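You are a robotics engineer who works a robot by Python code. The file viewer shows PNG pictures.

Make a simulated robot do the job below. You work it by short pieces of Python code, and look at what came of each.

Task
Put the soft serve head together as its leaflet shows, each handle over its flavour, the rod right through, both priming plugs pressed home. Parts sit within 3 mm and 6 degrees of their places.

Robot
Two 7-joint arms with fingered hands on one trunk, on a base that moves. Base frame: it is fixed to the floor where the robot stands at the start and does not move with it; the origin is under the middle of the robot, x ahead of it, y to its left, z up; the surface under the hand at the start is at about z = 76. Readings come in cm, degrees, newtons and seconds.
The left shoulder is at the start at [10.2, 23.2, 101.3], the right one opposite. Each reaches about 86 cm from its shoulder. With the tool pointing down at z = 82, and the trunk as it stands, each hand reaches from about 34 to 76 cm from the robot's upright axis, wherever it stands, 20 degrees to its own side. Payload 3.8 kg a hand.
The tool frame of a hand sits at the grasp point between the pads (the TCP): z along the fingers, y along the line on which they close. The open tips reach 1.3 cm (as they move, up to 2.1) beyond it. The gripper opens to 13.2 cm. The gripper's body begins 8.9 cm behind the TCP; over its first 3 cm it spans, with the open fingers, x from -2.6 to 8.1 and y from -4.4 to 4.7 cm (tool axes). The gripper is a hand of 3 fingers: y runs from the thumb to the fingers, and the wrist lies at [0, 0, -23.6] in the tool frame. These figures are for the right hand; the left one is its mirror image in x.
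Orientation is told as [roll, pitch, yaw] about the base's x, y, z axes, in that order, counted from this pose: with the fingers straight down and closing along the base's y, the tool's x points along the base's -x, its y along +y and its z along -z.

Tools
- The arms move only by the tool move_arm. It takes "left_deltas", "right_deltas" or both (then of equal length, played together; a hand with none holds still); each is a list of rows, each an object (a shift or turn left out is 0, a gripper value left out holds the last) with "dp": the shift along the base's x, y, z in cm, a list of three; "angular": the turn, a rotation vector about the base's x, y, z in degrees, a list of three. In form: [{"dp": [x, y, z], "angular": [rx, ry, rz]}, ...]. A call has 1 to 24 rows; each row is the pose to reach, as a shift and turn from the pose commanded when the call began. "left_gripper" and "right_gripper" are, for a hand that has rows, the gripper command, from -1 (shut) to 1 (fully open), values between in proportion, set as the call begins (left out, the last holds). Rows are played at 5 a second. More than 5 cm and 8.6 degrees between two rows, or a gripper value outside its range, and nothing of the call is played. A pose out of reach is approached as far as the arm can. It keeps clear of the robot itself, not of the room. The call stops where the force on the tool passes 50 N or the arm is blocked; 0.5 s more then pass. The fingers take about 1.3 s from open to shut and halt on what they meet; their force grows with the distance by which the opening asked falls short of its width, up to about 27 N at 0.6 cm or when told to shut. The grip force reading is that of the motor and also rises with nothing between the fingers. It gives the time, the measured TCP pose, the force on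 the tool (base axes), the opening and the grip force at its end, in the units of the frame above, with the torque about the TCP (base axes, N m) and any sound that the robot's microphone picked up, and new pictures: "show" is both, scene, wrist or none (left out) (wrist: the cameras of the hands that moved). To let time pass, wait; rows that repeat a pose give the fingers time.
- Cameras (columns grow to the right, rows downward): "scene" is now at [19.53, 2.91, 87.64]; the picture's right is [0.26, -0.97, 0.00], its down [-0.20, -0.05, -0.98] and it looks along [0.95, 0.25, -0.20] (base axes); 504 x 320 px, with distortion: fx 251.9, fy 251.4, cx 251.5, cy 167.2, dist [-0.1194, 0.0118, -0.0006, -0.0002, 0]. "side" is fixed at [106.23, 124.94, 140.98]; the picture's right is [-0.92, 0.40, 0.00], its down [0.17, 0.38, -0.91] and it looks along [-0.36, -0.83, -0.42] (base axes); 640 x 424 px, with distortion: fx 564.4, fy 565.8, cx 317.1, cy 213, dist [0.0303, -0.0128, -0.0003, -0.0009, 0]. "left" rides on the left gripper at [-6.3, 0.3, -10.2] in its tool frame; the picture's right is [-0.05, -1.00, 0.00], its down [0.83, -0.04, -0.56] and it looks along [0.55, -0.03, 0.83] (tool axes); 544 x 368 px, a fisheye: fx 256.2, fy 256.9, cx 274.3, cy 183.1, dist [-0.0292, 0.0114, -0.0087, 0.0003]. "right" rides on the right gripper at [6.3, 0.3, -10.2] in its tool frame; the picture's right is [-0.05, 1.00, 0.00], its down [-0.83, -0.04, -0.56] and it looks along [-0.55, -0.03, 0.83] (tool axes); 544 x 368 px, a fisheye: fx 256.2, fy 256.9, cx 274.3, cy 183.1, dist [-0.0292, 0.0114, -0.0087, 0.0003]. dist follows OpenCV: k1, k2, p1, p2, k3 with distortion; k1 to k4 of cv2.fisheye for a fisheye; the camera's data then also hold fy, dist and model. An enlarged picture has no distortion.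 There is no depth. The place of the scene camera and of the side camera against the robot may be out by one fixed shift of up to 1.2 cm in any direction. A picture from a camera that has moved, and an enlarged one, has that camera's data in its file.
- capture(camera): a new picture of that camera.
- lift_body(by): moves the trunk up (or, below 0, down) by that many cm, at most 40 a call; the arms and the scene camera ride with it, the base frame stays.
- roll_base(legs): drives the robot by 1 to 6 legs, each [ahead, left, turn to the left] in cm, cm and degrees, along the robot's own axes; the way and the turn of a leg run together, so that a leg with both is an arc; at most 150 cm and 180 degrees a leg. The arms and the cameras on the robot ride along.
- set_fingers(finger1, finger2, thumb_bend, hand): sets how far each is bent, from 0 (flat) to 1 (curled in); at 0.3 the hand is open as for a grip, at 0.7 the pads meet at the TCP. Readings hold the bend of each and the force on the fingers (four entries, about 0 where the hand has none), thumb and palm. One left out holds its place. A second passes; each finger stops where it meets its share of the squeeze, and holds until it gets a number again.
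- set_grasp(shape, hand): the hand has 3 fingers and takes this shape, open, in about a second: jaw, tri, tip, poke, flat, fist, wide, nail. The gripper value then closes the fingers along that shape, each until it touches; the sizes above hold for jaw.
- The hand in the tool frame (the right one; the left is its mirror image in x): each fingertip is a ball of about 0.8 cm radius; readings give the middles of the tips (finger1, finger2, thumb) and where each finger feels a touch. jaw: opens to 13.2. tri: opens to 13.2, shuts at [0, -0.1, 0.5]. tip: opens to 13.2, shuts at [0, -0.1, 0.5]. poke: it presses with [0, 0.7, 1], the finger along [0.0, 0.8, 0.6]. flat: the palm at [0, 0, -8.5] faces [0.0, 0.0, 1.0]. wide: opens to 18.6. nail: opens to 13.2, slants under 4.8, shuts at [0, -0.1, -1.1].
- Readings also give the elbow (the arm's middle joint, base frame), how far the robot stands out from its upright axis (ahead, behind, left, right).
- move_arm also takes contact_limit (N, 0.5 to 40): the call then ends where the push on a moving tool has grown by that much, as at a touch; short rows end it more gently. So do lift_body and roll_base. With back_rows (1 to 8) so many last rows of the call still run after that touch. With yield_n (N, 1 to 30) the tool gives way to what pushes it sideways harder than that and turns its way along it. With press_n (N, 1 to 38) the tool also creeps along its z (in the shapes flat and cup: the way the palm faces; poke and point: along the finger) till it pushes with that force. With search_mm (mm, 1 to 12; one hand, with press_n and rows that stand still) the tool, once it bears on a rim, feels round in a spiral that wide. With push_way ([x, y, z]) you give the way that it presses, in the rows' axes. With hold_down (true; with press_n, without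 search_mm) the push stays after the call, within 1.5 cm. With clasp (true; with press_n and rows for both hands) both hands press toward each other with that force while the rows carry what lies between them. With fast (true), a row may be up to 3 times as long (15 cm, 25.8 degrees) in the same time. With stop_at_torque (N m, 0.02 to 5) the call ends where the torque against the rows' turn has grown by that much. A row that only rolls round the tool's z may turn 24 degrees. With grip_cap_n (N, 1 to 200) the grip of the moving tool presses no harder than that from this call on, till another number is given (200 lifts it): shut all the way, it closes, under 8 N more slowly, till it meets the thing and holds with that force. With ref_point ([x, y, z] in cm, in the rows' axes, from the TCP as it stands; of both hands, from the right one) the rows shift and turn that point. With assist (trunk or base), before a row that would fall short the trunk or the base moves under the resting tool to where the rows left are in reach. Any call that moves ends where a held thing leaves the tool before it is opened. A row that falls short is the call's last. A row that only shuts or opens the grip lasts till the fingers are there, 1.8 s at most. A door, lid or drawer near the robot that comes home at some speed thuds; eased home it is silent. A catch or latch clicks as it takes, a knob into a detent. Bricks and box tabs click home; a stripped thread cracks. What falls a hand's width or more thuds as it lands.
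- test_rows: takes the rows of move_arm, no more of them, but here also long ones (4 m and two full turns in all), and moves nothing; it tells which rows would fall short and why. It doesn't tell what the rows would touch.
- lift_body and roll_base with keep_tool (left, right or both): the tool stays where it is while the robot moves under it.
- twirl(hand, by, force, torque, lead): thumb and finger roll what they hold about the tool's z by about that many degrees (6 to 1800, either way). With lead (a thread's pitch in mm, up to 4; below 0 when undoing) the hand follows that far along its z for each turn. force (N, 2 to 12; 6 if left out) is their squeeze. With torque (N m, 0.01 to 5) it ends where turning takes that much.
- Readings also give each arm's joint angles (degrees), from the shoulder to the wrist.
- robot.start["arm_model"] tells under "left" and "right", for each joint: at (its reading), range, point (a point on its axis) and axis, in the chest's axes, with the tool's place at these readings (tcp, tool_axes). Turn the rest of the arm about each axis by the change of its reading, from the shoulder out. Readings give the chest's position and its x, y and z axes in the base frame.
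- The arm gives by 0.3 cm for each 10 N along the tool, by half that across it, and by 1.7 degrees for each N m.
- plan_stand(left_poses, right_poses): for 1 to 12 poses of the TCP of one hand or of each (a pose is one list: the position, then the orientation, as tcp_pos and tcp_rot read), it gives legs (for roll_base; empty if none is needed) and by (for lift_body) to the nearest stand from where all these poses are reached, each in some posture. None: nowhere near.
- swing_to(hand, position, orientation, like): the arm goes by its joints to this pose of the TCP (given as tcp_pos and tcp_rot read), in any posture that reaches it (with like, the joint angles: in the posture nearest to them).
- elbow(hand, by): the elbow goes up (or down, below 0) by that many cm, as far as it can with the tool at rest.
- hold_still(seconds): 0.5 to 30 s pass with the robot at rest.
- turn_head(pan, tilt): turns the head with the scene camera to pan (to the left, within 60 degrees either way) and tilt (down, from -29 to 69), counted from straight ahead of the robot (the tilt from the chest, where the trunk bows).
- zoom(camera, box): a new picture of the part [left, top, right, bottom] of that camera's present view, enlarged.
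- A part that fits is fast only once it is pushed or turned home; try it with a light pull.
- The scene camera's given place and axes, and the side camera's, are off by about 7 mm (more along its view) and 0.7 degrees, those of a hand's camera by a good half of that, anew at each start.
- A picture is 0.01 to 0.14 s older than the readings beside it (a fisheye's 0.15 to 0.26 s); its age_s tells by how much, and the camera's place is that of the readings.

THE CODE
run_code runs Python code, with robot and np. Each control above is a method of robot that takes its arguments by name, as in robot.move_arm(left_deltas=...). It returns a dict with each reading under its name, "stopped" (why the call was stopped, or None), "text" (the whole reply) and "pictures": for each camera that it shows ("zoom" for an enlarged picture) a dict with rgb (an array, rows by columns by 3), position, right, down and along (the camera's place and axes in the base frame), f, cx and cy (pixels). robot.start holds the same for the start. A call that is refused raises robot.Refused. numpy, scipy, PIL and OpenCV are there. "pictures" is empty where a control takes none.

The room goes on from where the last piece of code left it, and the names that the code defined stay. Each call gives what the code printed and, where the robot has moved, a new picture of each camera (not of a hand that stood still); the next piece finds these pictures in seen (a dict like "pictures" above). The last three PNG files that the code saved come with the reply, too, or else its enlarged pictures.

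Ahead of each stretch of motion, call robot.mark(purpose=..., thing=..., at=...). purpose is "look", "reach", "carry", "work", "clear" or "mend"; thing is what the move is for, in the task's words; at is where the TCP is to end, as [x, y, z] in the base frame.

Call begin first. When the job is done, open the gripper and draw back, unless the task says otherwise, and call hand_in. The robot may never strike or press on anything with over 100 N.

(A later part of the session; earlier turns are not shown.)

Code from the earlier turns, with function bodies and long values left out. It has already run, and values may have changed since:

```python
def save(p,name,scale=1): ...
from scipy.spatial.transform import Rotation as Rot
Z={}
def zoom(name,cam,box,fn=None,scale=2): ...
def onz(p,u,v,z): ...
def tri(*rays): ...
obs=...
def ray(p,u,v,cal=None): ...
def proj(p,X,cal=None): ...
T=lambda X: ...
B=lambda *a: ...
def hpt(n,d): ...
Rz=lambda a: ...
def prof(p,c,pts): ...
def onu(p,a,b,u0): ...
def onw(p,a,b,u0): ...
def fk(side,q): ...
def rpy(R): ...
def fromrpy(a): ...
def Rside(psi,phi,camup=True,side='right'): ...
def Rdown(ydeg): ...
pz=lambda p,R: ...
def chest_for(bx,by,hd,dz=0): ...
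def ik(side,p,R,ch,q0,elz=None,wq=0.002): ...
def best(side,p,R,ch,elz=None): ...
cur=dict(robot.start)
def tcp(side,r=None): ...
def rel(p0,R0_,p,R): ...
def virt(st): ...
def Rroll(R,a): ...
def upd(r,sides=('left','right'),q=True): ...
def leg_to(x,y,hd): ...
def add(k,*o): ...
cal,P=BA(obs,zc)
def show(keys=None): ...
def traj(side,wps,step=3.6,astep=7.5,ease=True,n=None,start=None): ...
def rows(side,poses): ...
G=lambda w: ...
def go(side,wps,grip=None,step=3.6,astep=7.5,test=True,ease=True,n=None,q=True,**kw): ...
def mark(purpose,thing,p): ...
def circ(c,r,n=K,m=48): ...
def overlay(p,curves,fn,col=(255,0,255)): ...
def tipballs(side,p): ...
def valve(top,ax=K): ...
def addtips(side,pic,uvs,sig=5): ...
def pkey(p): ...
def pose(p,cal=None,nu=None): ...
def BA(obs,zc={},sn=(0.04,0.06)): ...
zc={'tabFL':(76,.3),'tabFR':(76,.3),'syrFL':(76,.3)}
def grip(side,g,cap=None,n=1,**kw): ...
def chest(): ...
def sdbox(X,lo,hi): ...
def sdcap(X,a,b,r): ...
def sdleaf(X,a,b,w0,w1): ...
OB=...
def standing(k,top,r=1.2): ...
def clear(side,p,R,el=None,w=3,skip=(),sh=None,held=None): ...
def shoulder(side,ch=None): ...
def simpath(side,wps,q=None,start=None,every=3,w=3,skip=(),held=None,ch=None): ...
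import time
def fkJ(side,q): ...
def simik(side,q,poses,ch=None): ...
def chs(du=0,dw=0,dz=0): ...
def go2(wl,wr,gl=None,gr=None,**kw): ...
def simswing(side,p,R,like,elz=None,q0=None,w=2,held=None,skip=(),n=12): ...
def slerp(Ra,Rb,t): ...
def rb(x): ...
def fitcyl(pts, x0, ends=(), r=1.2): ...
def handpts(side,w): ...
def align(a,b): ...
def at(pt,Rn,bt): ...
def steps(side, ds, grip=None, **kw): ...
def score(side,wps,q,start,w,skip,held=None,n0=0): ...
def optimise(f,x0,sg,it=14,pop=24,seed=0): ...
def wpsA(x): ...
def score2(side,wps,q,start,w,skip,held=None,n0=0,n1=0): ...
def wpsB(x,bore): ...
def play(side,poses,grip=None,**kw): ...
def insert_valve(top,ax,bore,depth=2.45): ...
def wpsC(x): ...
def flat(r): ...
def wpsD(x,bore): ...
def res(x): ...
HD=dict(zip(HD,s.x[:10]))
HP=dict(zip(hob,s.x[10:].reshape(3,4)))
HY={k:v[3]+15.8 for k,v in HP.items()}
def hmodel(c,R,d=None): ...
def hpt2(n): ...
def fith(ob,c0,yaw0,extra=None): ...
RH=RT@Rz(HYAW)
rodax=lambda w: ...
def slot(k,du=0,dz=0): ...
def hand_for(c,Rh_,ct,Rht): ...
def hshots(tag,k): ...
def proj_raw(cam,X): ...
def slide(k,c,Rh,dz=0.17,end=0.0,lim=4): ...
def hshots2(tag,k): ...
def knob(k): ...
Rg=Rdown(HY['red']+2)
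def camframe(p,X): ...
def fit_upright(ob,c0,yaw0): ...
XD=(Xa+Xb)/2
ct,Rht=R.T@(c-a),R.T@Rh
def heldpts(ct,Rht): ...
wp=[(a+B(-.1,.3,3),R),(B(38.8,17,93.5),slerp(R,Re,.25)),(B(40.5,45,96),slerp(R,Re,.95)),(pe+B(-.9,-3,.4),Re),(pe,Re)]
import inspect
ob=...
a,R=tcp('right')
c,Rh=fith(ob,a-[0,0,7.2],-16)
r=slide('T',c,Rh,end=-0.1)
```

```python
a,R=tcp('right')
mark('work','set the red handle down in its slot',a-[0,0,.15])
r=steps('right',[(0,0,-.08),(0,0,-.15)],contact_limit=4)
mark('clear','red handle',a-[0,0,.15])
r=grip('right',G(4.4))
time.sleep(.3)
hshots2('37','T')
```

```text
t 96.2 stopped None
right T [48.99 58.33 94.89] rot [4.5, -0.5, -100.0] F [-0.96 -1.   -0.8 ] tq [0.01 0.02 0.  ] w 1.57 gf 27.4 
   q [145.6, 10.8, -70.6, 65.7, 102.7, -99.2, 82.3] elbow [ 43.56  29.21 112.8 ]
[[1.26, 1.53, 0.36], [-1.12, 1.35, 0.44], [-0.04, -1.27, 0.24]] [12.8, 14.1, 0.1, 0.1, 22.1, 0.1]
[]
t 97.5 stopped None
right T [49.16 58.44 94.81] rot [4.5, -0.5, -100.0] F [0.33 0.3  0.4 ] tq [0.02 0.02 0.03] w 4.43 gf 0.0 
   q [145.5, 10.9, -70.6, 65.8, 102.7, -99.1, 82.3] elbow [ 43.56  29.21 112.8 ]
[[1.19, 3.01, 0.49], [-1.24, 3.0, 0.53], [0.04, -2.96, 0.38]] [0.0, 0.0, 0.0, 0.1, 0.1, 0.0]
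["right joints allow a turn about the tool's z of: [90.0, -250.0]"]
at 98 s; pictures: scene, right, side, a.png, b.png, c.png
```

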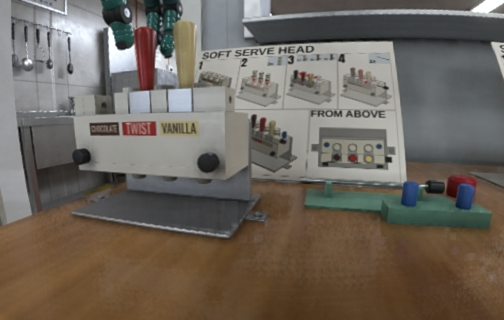

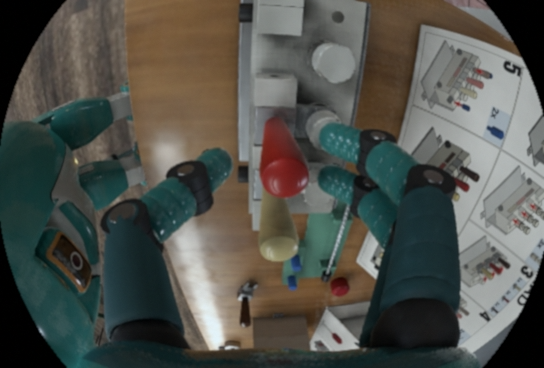

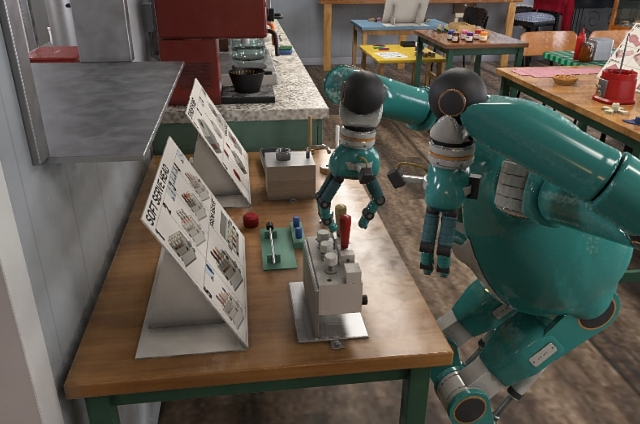

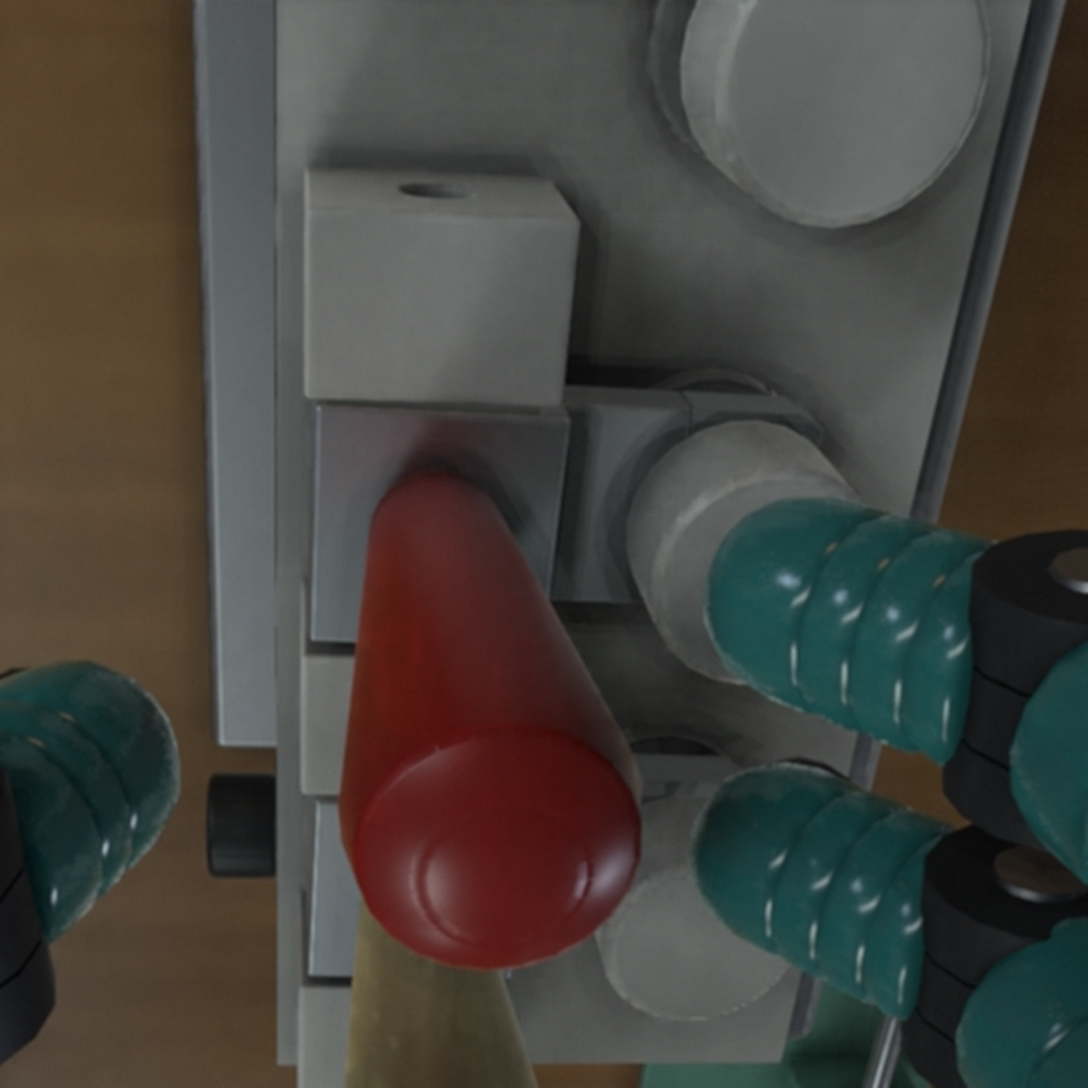

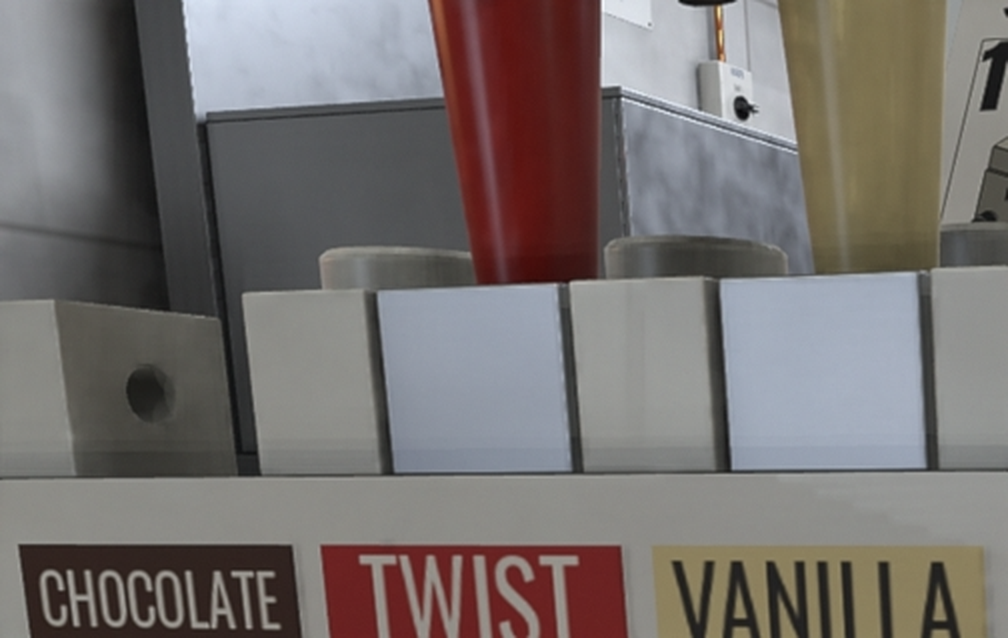

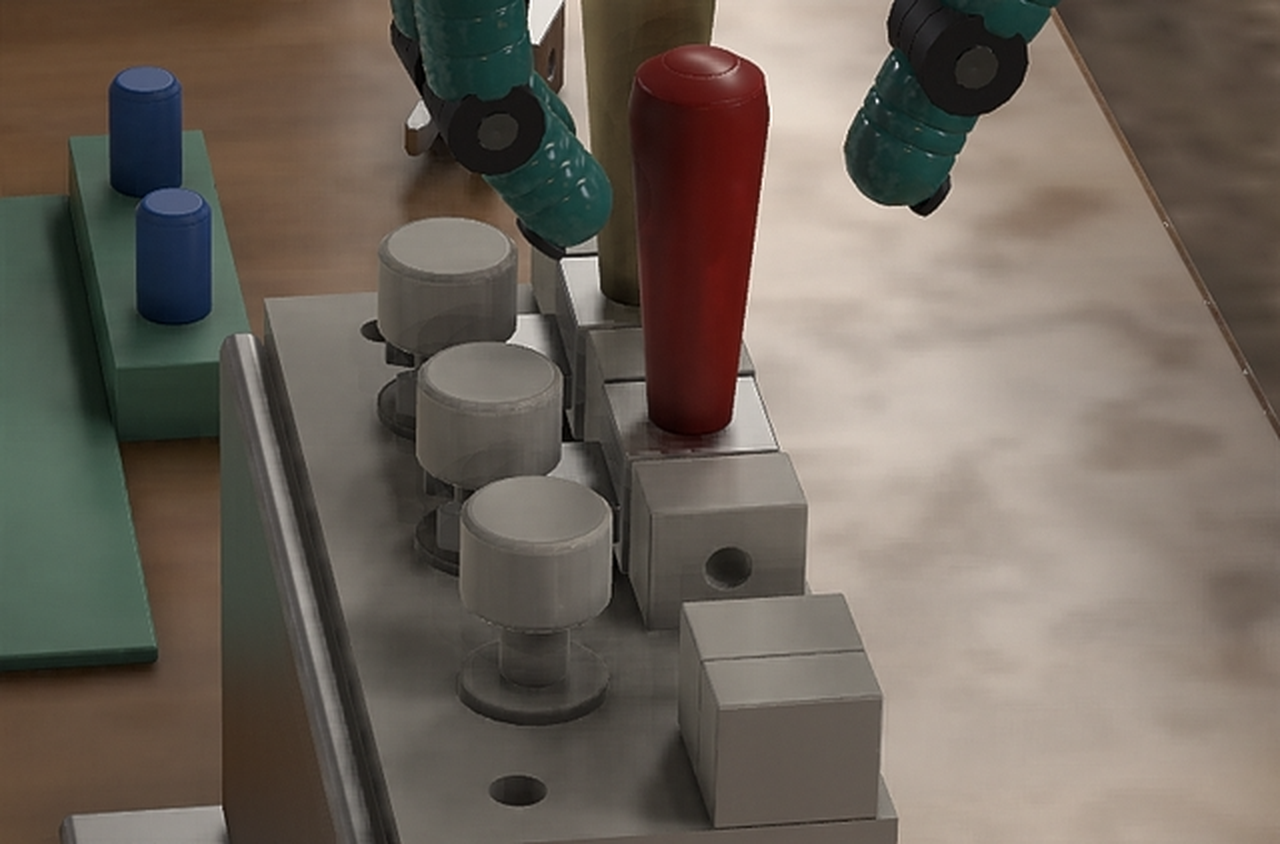

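```python
a,R=tcp('right')
print(HP['brn'],T(HP['brn']),HY['brn'],list(OB))
Rg=Rdown(HY['brn']+2)
pg=np.r_[HP['brn'][:2],83.55]-0.15*Rg[:,1]
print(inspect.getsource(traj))
knob('T')
wps=[(a+B(0,-1.2,2.6),R),(B(48,50,99.2),slerp(R,Rg,.15)),(B(46.5,30,95),slerp(R,Rg,.7)),(pg+[0,0,4.5],Rg)]
q,_=simpath('right',wps,every=2,skip=('brn',))
```

```text
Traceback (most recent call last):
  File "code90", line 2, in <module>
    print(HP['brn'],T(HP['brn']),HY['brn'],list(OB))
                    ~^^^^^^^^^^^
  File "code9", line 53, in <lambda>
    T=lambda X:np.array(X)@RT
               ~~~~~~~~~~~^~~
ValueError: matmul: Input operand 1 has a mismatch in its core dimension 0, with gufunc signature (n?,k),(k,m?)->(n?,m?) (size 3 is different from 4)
at 98 s; pictures: none, as the robot has not moved
```

```python
print(HP['brn'],T(HP['brn'][:3]),HY['brn'],list(OB))
Rg=Rdown(HY['brn']+2)
pg=np.r_[HP['brn'][:2],83.55]-0.15*Rg[:,1]
knob('T')
wps=[(a+B(0,-1.2,2.6),R),(B(48,50,99.2),slerp(R,Rg,.15)),(B(46.5,30,95),slerp(R,Rg,.7)),(pg+[0,0,4.5],Rg)]
q,_=simpath('right',wps,every=2,skip=('brn',))
```

```text
[49.31  4.74 76.16 51.28] [46.16 17.98 76.16] 67.0799871352316 ['table', 'wall', 'shelf', 'leaf1', 'leaf2', 'prop', 'pump', 'neck', 'spout', 'plung', 'plung2', 'cap', 'body', 'lug1', 'lug2', 'lug3', 'lug4', 'plugs', 'brn', 'vC', 'vT', 'vV', 'kV']
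0 [49. 58. 97.] [ 147.   12.  -70.   65.  104. -101.   82.] 0.0 el [ 44.  29. 114.] [('kT', 0.4), ('kV', 2.0)]
2 [48. 51. 99.] [ 145.   23.  -66.   80.  107. -103.   79.] 0.0 el [ 46.  23. 115.] [('kV', 1.5), ('kT', 4.2)]
4 [47. 44. 99.] [ 140.   35.  -63.   96.  109. -105.   71.] 0.0 el [ 47.  16. 114.] [('kV', 5.8), ('lug1', 8.1)]
6 [47. 38. 97.] [ 134.   46.  -59.  108.  111. -106.   60.] 0.0 el [ 47.   9. 112.] [('lug1', 10.8), ('kV', 11.3)]
8 [47. 31. 95.] [ 127.   57.  -55.  118.  112. -106.   45.] 0.0 el [ 45.   2. 109.] [('spout', 13.5), ('plugs', 14.3)]
10 [46. 24. 92.] [ 118.   68.  -51.  125.  111. -106.   29.] 0.0 el [ 42.  -4. 107.] [('spout', 10.8), ('plugs', 11.8)]
12 [46. 19. 89.] [ 109.   79.  -49.  130.  109. -103.   12.] 0.0 el [ 38.  -9. 105.] [('plung', 8.8), ('plugs', 8.9)]
13 [46. 18. 88.] [ 106.   81.  -48.  130.  108. -101.    8.] 0.0 el [ 37. -10. 105.] [('plung', 7.9), ('plugs', 8.5)]
at 98 s; pictures: none, as the robot has not moved
```

```python
wps=[(a+B(0,-1.2,2.6),R),(B(48.6,50,99.2),slerp(R,Rg,.15)),(B(46.5,30,95),slerp(R,Rg,.7)),(pg+[0,0,4.5],Rg)]
mark('reach','brown (chocolate) handle',pg)
r=go('right',wps)
time.sleep(.3)
zoom('r38','right',[190,80,370,260],'a.png')
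zoom('sd38','side',[285,130,365,210],'b.png')
```

```text
t 100.8 stopped None
right T [46.02 17.68 88.1 ] rot [0.0, 0.3, -36.6] F [-0.77 -0.22  0.1 ] tq [-0.05  0.05 -0.02] w 4.46 gf 0.1 
   q [112.3, 83.6, -54.8, 130.4, 109.5, -98.5, 6.7] elbow [ 36.25 -10.29 105.94]
["right joints allow a turn about the tool's z of: [170.0, -180.0]"]
at 101 s; pictures: scene, right, side, a.png, b.png
```

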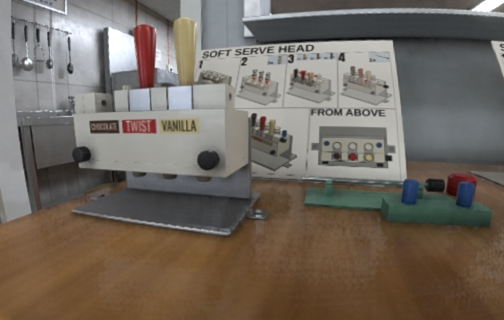

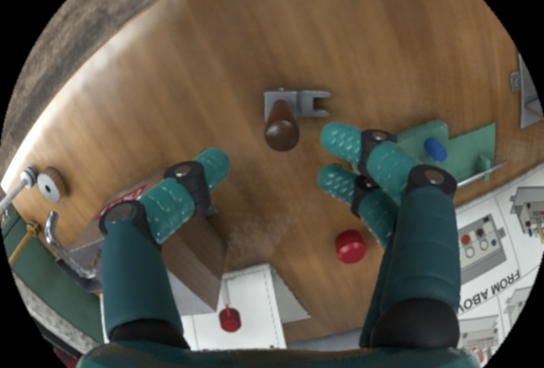

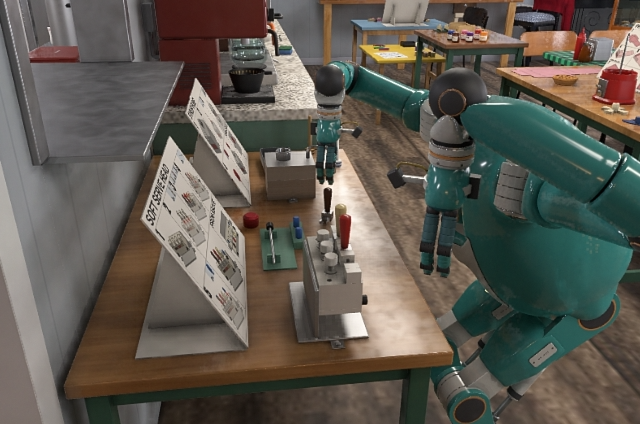

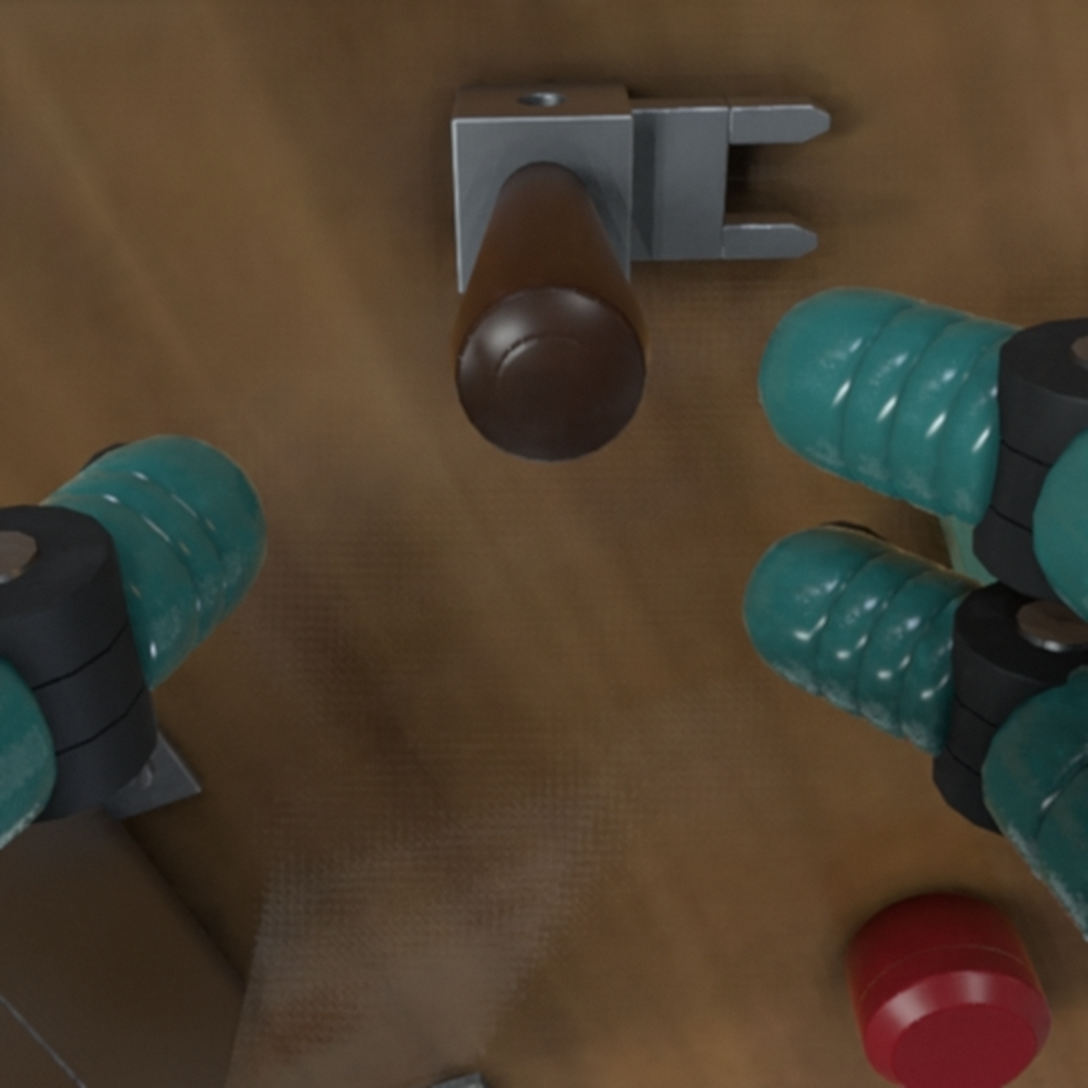

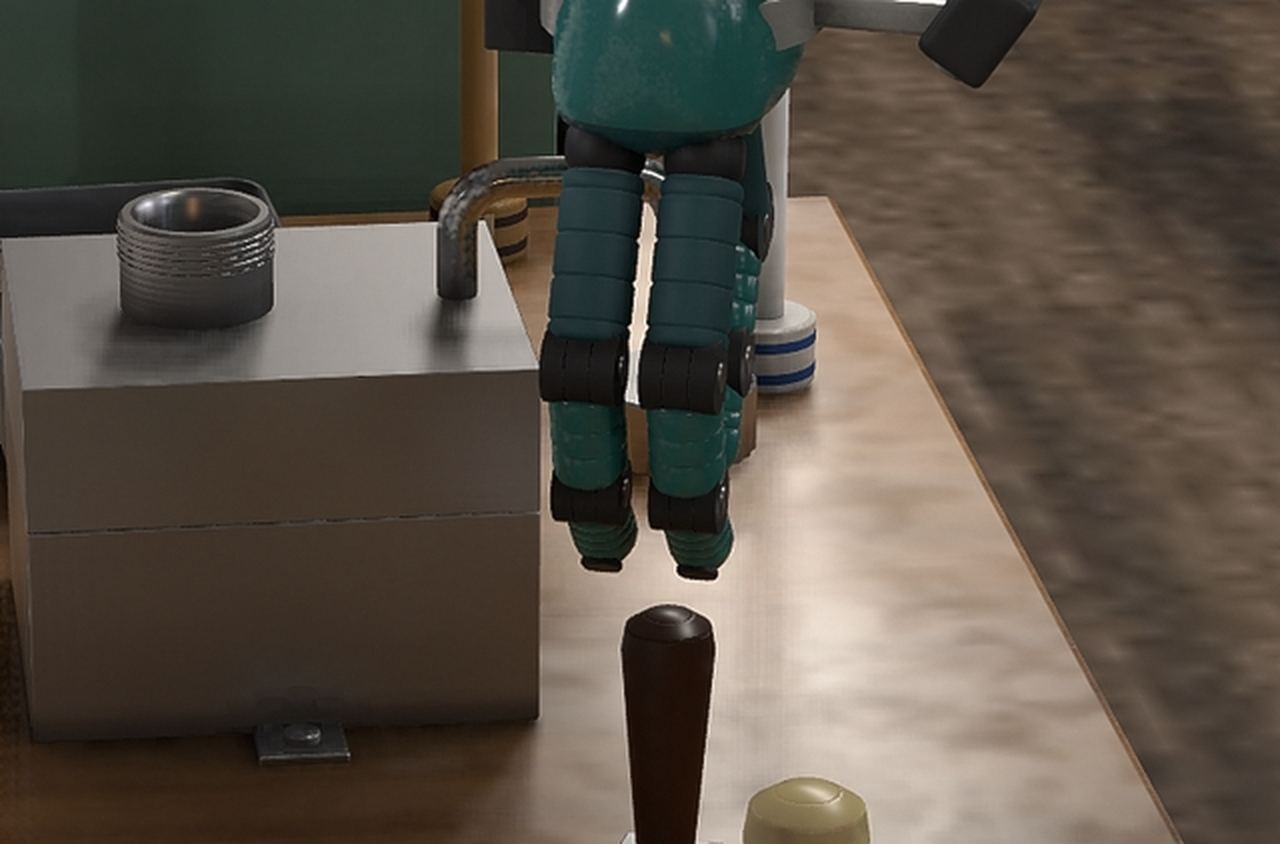

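```python
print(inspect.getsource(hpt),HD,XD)
ob=[('r38',)+t for t in [('rtl',454,120),('ftl',632,116),('rtr',459,292),('rbl',459,89),('holel',541,99),('rootl',729,107),('tipl',830,121),('top',548,378)]]
c,yaw=fit_upright(ob,HP['brn'][:3],HP['brn'][3])
p=Z['r38'];d=pose(p)[1]@(camframe(p,c+[0,0,7])-XD)
a,R=tcp('right');print(d,d@R,T(a+d),T(pg))
```

```text
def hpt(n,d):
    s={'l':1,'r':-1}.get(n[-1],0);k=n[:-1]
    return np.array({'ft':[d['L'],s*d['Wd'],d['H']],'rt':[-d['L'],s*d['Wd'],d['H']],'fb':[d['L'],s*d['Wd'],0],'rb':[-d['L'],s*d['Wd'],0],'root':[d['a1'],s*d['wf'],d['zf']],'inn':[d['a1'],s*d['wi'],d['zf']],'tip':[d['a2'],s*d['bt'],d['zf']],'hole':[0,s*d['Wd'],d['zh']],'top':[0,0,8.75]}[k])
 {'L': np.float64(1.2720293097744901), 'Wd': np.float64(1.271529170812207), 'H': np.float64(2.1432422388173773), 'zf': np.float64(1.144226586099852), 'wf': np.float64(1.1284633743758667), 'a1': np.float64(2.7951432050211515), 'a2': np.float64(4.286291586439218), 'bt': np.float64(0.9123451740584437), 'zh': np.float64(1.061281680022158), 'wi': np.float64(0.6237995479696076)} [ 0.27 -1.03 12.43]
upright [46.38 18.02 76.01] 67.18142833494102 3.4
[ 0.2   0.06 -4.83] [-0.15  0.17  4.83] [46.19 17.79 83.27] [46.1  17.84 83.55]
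at 101 s; pictures: none, as the robot has not moved
```

```python
for n,pt,u,v in ob: print(pt,(proj(Z[n],c+Rz(yaw)@hpt2(pt))[0]-[u,v]).round(1))
print(proj(Z['sd38'],c+[0,0,8.62]),[proj(Z['sd38'],a+R@np.array(t)) for t in cur['right_fingertips']])
X,e=tri(ray(Z['sd38'],668,615),ray(Z['r38'],548,378));print(T(X),e, R.T@(X-a))
X,e=tri(ray(Z['sd38'],668,615),ray(Z['r38'],549,374));print(T(X),e, R.T@(X-a))
```

```text
rtl [-0.4 -1. ]
ftl [-0.9 -0.5]
rtr [ 1.5 -1.5]
rbl [ 0.3 -3.9]
holel [0.4 0.5]
rootl [-0.5  0.2]
tipl [-2.9 -0.8]
top [1.9 5.2]
[[662.97 619.34]] [array([[701.  , 548.54]]), array([[600.07, 541.44]]), array([[703.08, 451.77]])]
[46.27 18.05 84.75] [0.0, 0.0] [-0.12  0.44  3.35]
[46.25 18.07 84.75] [0.02, 0.02] [-0.1   0.45  3.35]
at 101 s; pictures: none, as the robot has not moved
```

```python
pg=a+R@np.array([-0.1,0.19,0]);pg[2]=83.55
mark('reach','brown (chocolate) handle',pg)
r=go('right',[(pg,Rg)],step=1.6,contact_limit=5)
time.sleep(.3)
zoom('r39','right',[190,80,370,260],'a.png')
```

```text
t 103.0 stopped None
right T [46.13 17.96 83.54] rot [0.2, -0.1, -36.7] F [ 0.6   0.07 -0.8 ] tq [-0.02 -0.02 -0.04] w 4.46 gf 0.2 
   q [108.4, 83.3, -59.3, 133.0, 102.7, -92.9, 7.3] elbow [ 36.47 -10.23 105.07]
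["right joints allow a turn about the tool's z of: [160.0, -180.0]"]
at 103 s; pictures: scene, right, side, a.png
```

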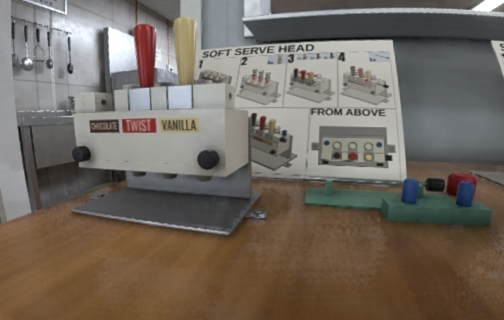

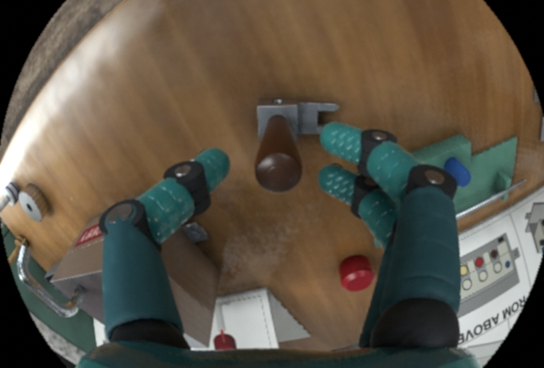

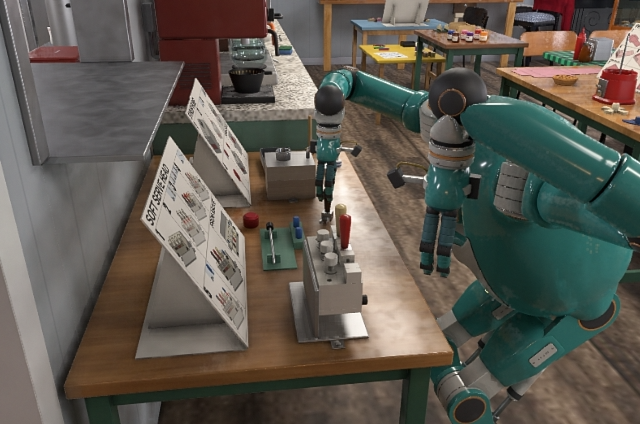

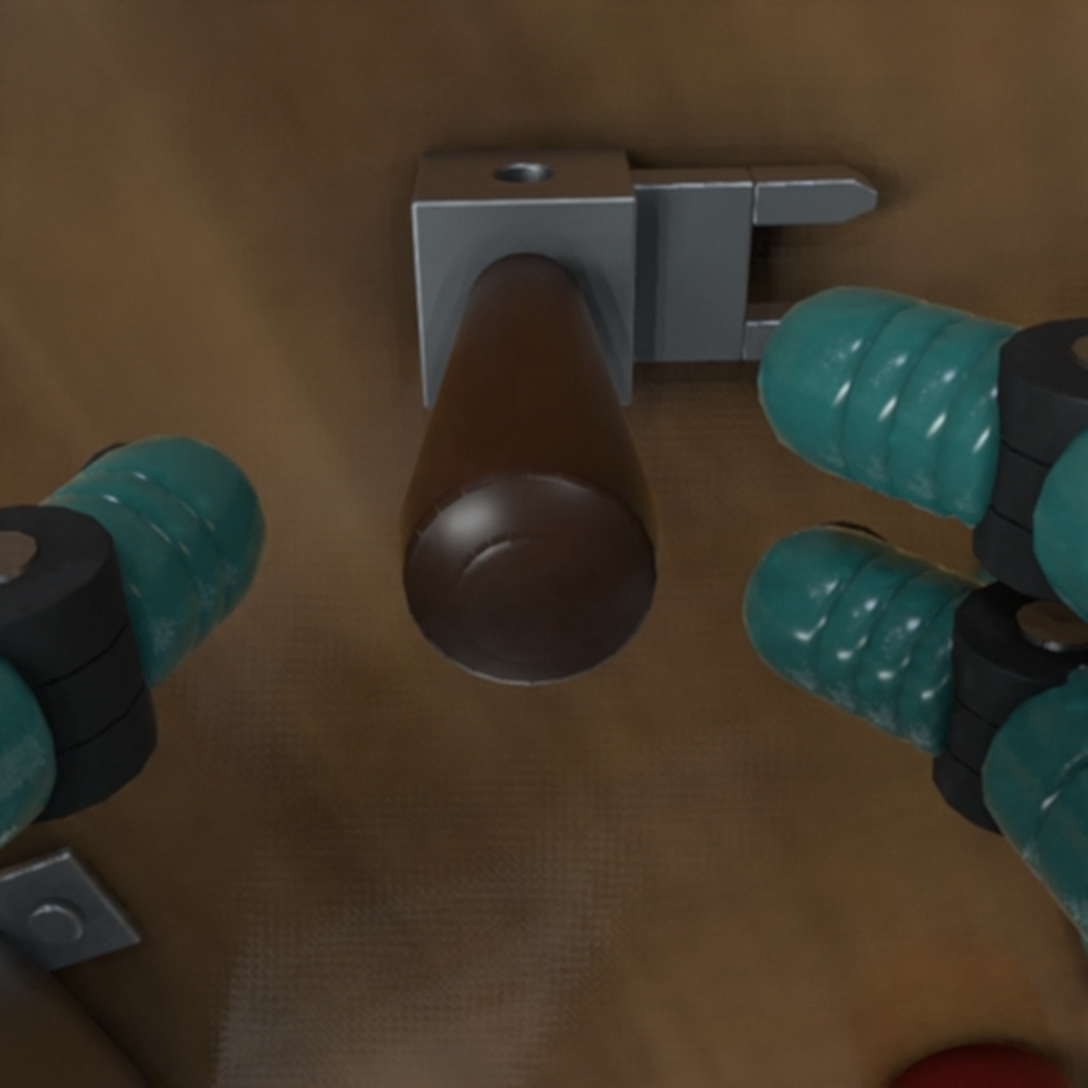

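```python
r=grip('right',G(0.85))
time.sleep(.3)
zoom('r40','right',[190,80,370,260],'a.png')
```

```text
t 104.1 stopped None
right T [46.12 17.96 83.51] rot [0.2, 0.0, -36.7] F [-0.19 -0.05  0.4 ] tq [-0.04 -0.01  0.01] w 1.69 gf 27.1 
   q [108.4, 83.3, -59.4, 133.0, 102.7, -92.9, 7.3] elbow [ 36.37 -10.18 104.69]
[[1.19, 1.44, 0.41], [-1.24, 1.43, 0.44], [-0.01, -1.26, 0.16]] [10.7, 12.8, 0.1, 0.1, 21.8, 0.1]
["right joints allow a turn about the tool's z of: [160.0, -180.0]"]
at 104 s; pictures: scene, right, side, a.png
```

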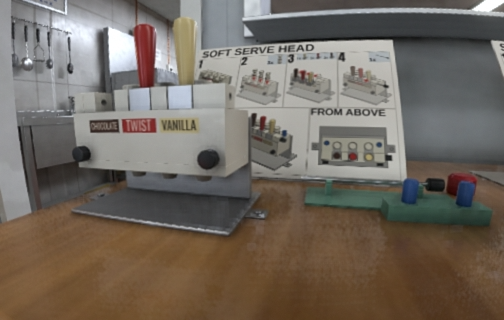

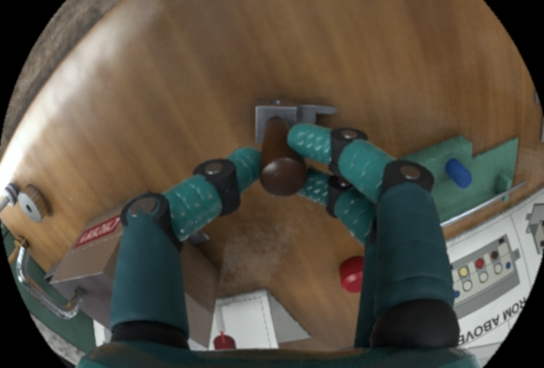

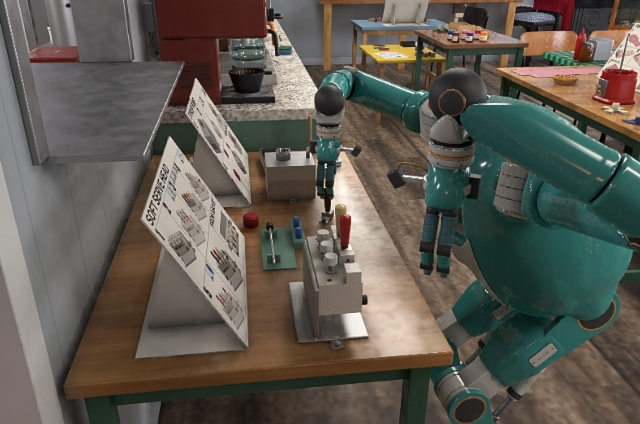

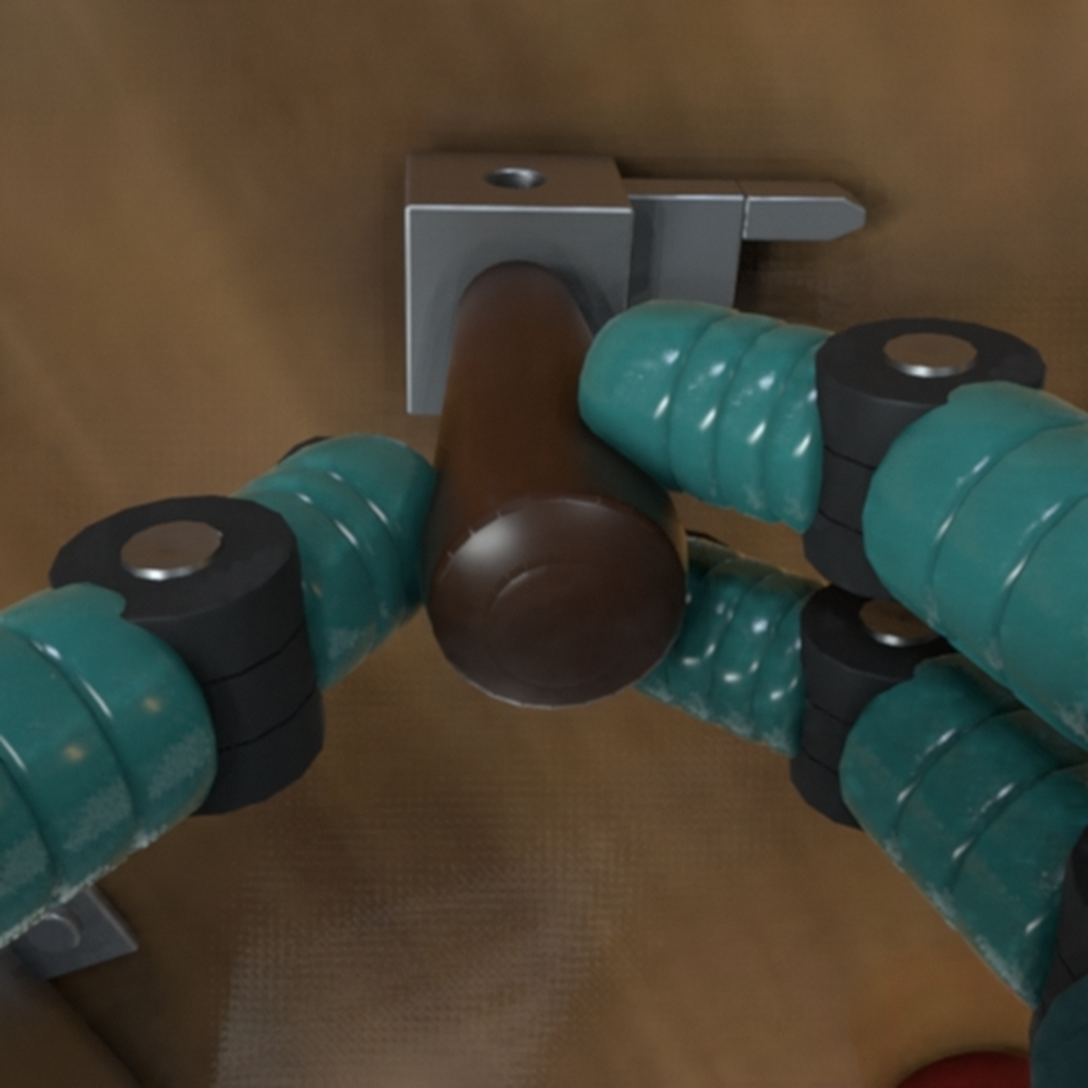

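```python
ob=[('r40',)+t for t in [('rtl',407,208),('ftl',632,209),('rtr',408,413),('rbl',408,156),('holel',516,178),('rootl',745,196),('tipl',865,216),('top',553,622)]]
a,R=tcp('right')
c,Rh=fith(ob,a-[0,0,7.3],yaw)
ct,Rht=R.T@(c-a),R.T@Rh
print(ct,Rot.from_matrix(Rht).as_euler('xyz',degrees=True))
OB.pop('brn',None)
pt,Rt=hand_for(slot('C',-6.2,0.2),RH,ct,Rht)
print(T(pt),rpy(Rt))
wps=[(a+[0,0,2.5],R),(B(44,26,92),slerp(R,Rt,.3)),(B(41.3,42,95.8),slerp(R,Rt,.8)),(B(41.3,56,95.8),Rt),(pt,Rt)]
q,st=simpath('right',wps,every=2,held=heldpts(ct,Rht))
p2,_=hand_for(slot('C',0,0.2),RH,ct,Rht)
simpath('right',[(p2,Rt)],q=q,start=st,every=1,held=None)
print(robot.test_rows(right_deltas=rows('right',traj('right',wps+[(p2,Rt)])))['text'])
```

```text
res [0.2 0.2 0.2 0.3 0.3 0.1 0.  0. ] mm; cam shifts {'r40': [-0.0, -0.0, 0.0]}
handle at [46.1  17.87 76.33] rot(u,w,z) [-1.31  2.58 64.47]
[-0.01 -0.12  7.18] [-179.77   -2.93   94.61]
[43.02 62.99 95.01] [   2.9    -0.47 -101.62]
0 [46. 18. 85.] [111.  83. -58. 132. 106. -95.   7.] 0.0 el [ 36. -10. 106.] [('table', 2.1), ('plugs', 4.6)]
2 [45. 22. 90.] [120.  76. -57. 130. 112. -99.  27.] 0.0 el [ 39.  -7. 108.] [('plugs', 6.0), ('table', 6.9)]
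4 [43. 28. 93.] [ 129.   65.  -60.  127.  115. -100.   51.] 0.0 el [ 43.  -1. 110.] [('plugs', 8.4), ('table', 9.6)]
6 [42. 35. 95.] [137.  53. -63. 121. 116. -98.  71.] 0.0 el [ 45.   6. 113.] [('plugs', 10.8), ('table', 11.6)]
8 [41. 42. 96.] [143.  41. -67. 112. 116. -96.  88.] 0.0 el [ 46.  13. 115.] [('body', 6.2), ('lug1', 6.2)]
10 [41. 49. 96.] [147.  30. -70. 100. 114. -95.  94.] 0.0 el [ 45.  19. 116.] [('lug1', 2.4), ('body', 2.6)]
12 [41. 56. 96.] [151.  18. -73.  85. 113. -95.  97.] 0.0 el [ 43.  26. 116.] [('lug2', 2.3), ('body', 2.5)]
14 [43. 62. 95.] [153.   6. -74.  66. 112. -96.  90.] 0.0 el [ 41.  32. 115.] [('lug3', 1.0), ('body', 1.2)]
15 [43. 63. 95.] [153.   3. -74.  61. 111. -96.  88.] 0.0 el [ 40.  34. 115.] [('lug3', 0.7), ('lug4', 0.7)]
0 [44. 63. 95.] [153.   3. -75.  58. 111. -96.  85.] 0.0 el [ 40.  34. 114.] [('kT', 2.0), ('lug3', 4.2)]
1 [47. 63. 95.] [152.   2. -75.  53. 110. -97.  81.] 0.0 el [ 40.  34. 114.] [('kT', 1.7), ('lug4', 3.9)]
2 [48. 63. 95.] [152.   1. -76.  48. 109. -98.  77.] 0.0 el [ 40.  34. 113.] [('kT', 1.9), ('vC', 3.1)]
3 [49. 63. 95.] [152.   0. -76.  45. 109. -98.  75.] 0.0 el [ 40.  35. 113.] [('kT', 2.3), ('vC', 2.7)]
every row is in reach
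right fingertips at the last pose, as now bent (base frame): [[66.1, 48.0, 94.7], [65.7, 45.6, 94.7], [63.2, 47.3, 94.8]]
at 104 s; pictures: scene, side
```

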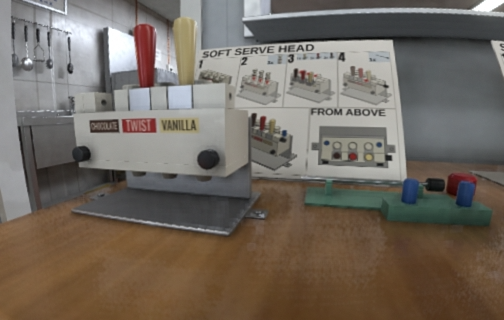

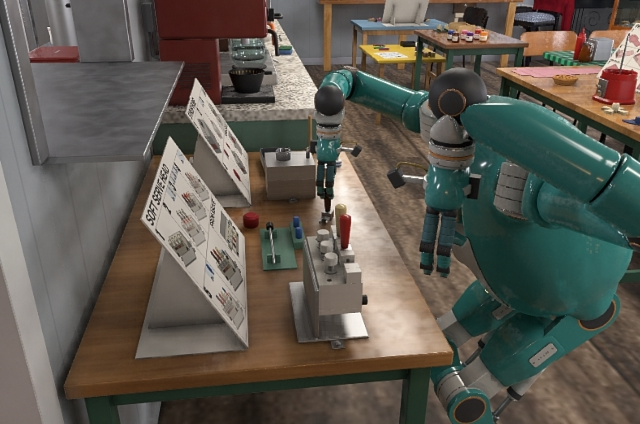

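```python
wps=[(a+[0,0,2.5],R),(B(44,26,92),slerp(R,Rt,.3)),(B(41.3,42,95.8),slerp(R,Rt,.8)),(B(41.3,57.5,95.6),Rt),(pt,Rt)]
mark('carry','brown (chocolate) handle',pt)
r=go('right',wps)
time.sleep(.3)
hshots('41','C')
```

```text
t 107.7 stopped None
right T [43.06 62.87 94.96] rot [2.5, -1.0, -101.5] F [-0.87 -0.25 -1.5 ] tq [ 0.   -0.01 -0.03] w 1.69 gf 27.5 
   q [152.5, 2.8, -73.6, 59.8, 110.6, -97.0, 87.2] elbow [ 39.97  33.85 114.43]
["right joints allow a turn about the tool's z of: [90.0, -260.0]"]
at 108 s; pictures: scene, right, side, a.png, b.png, c.png
```

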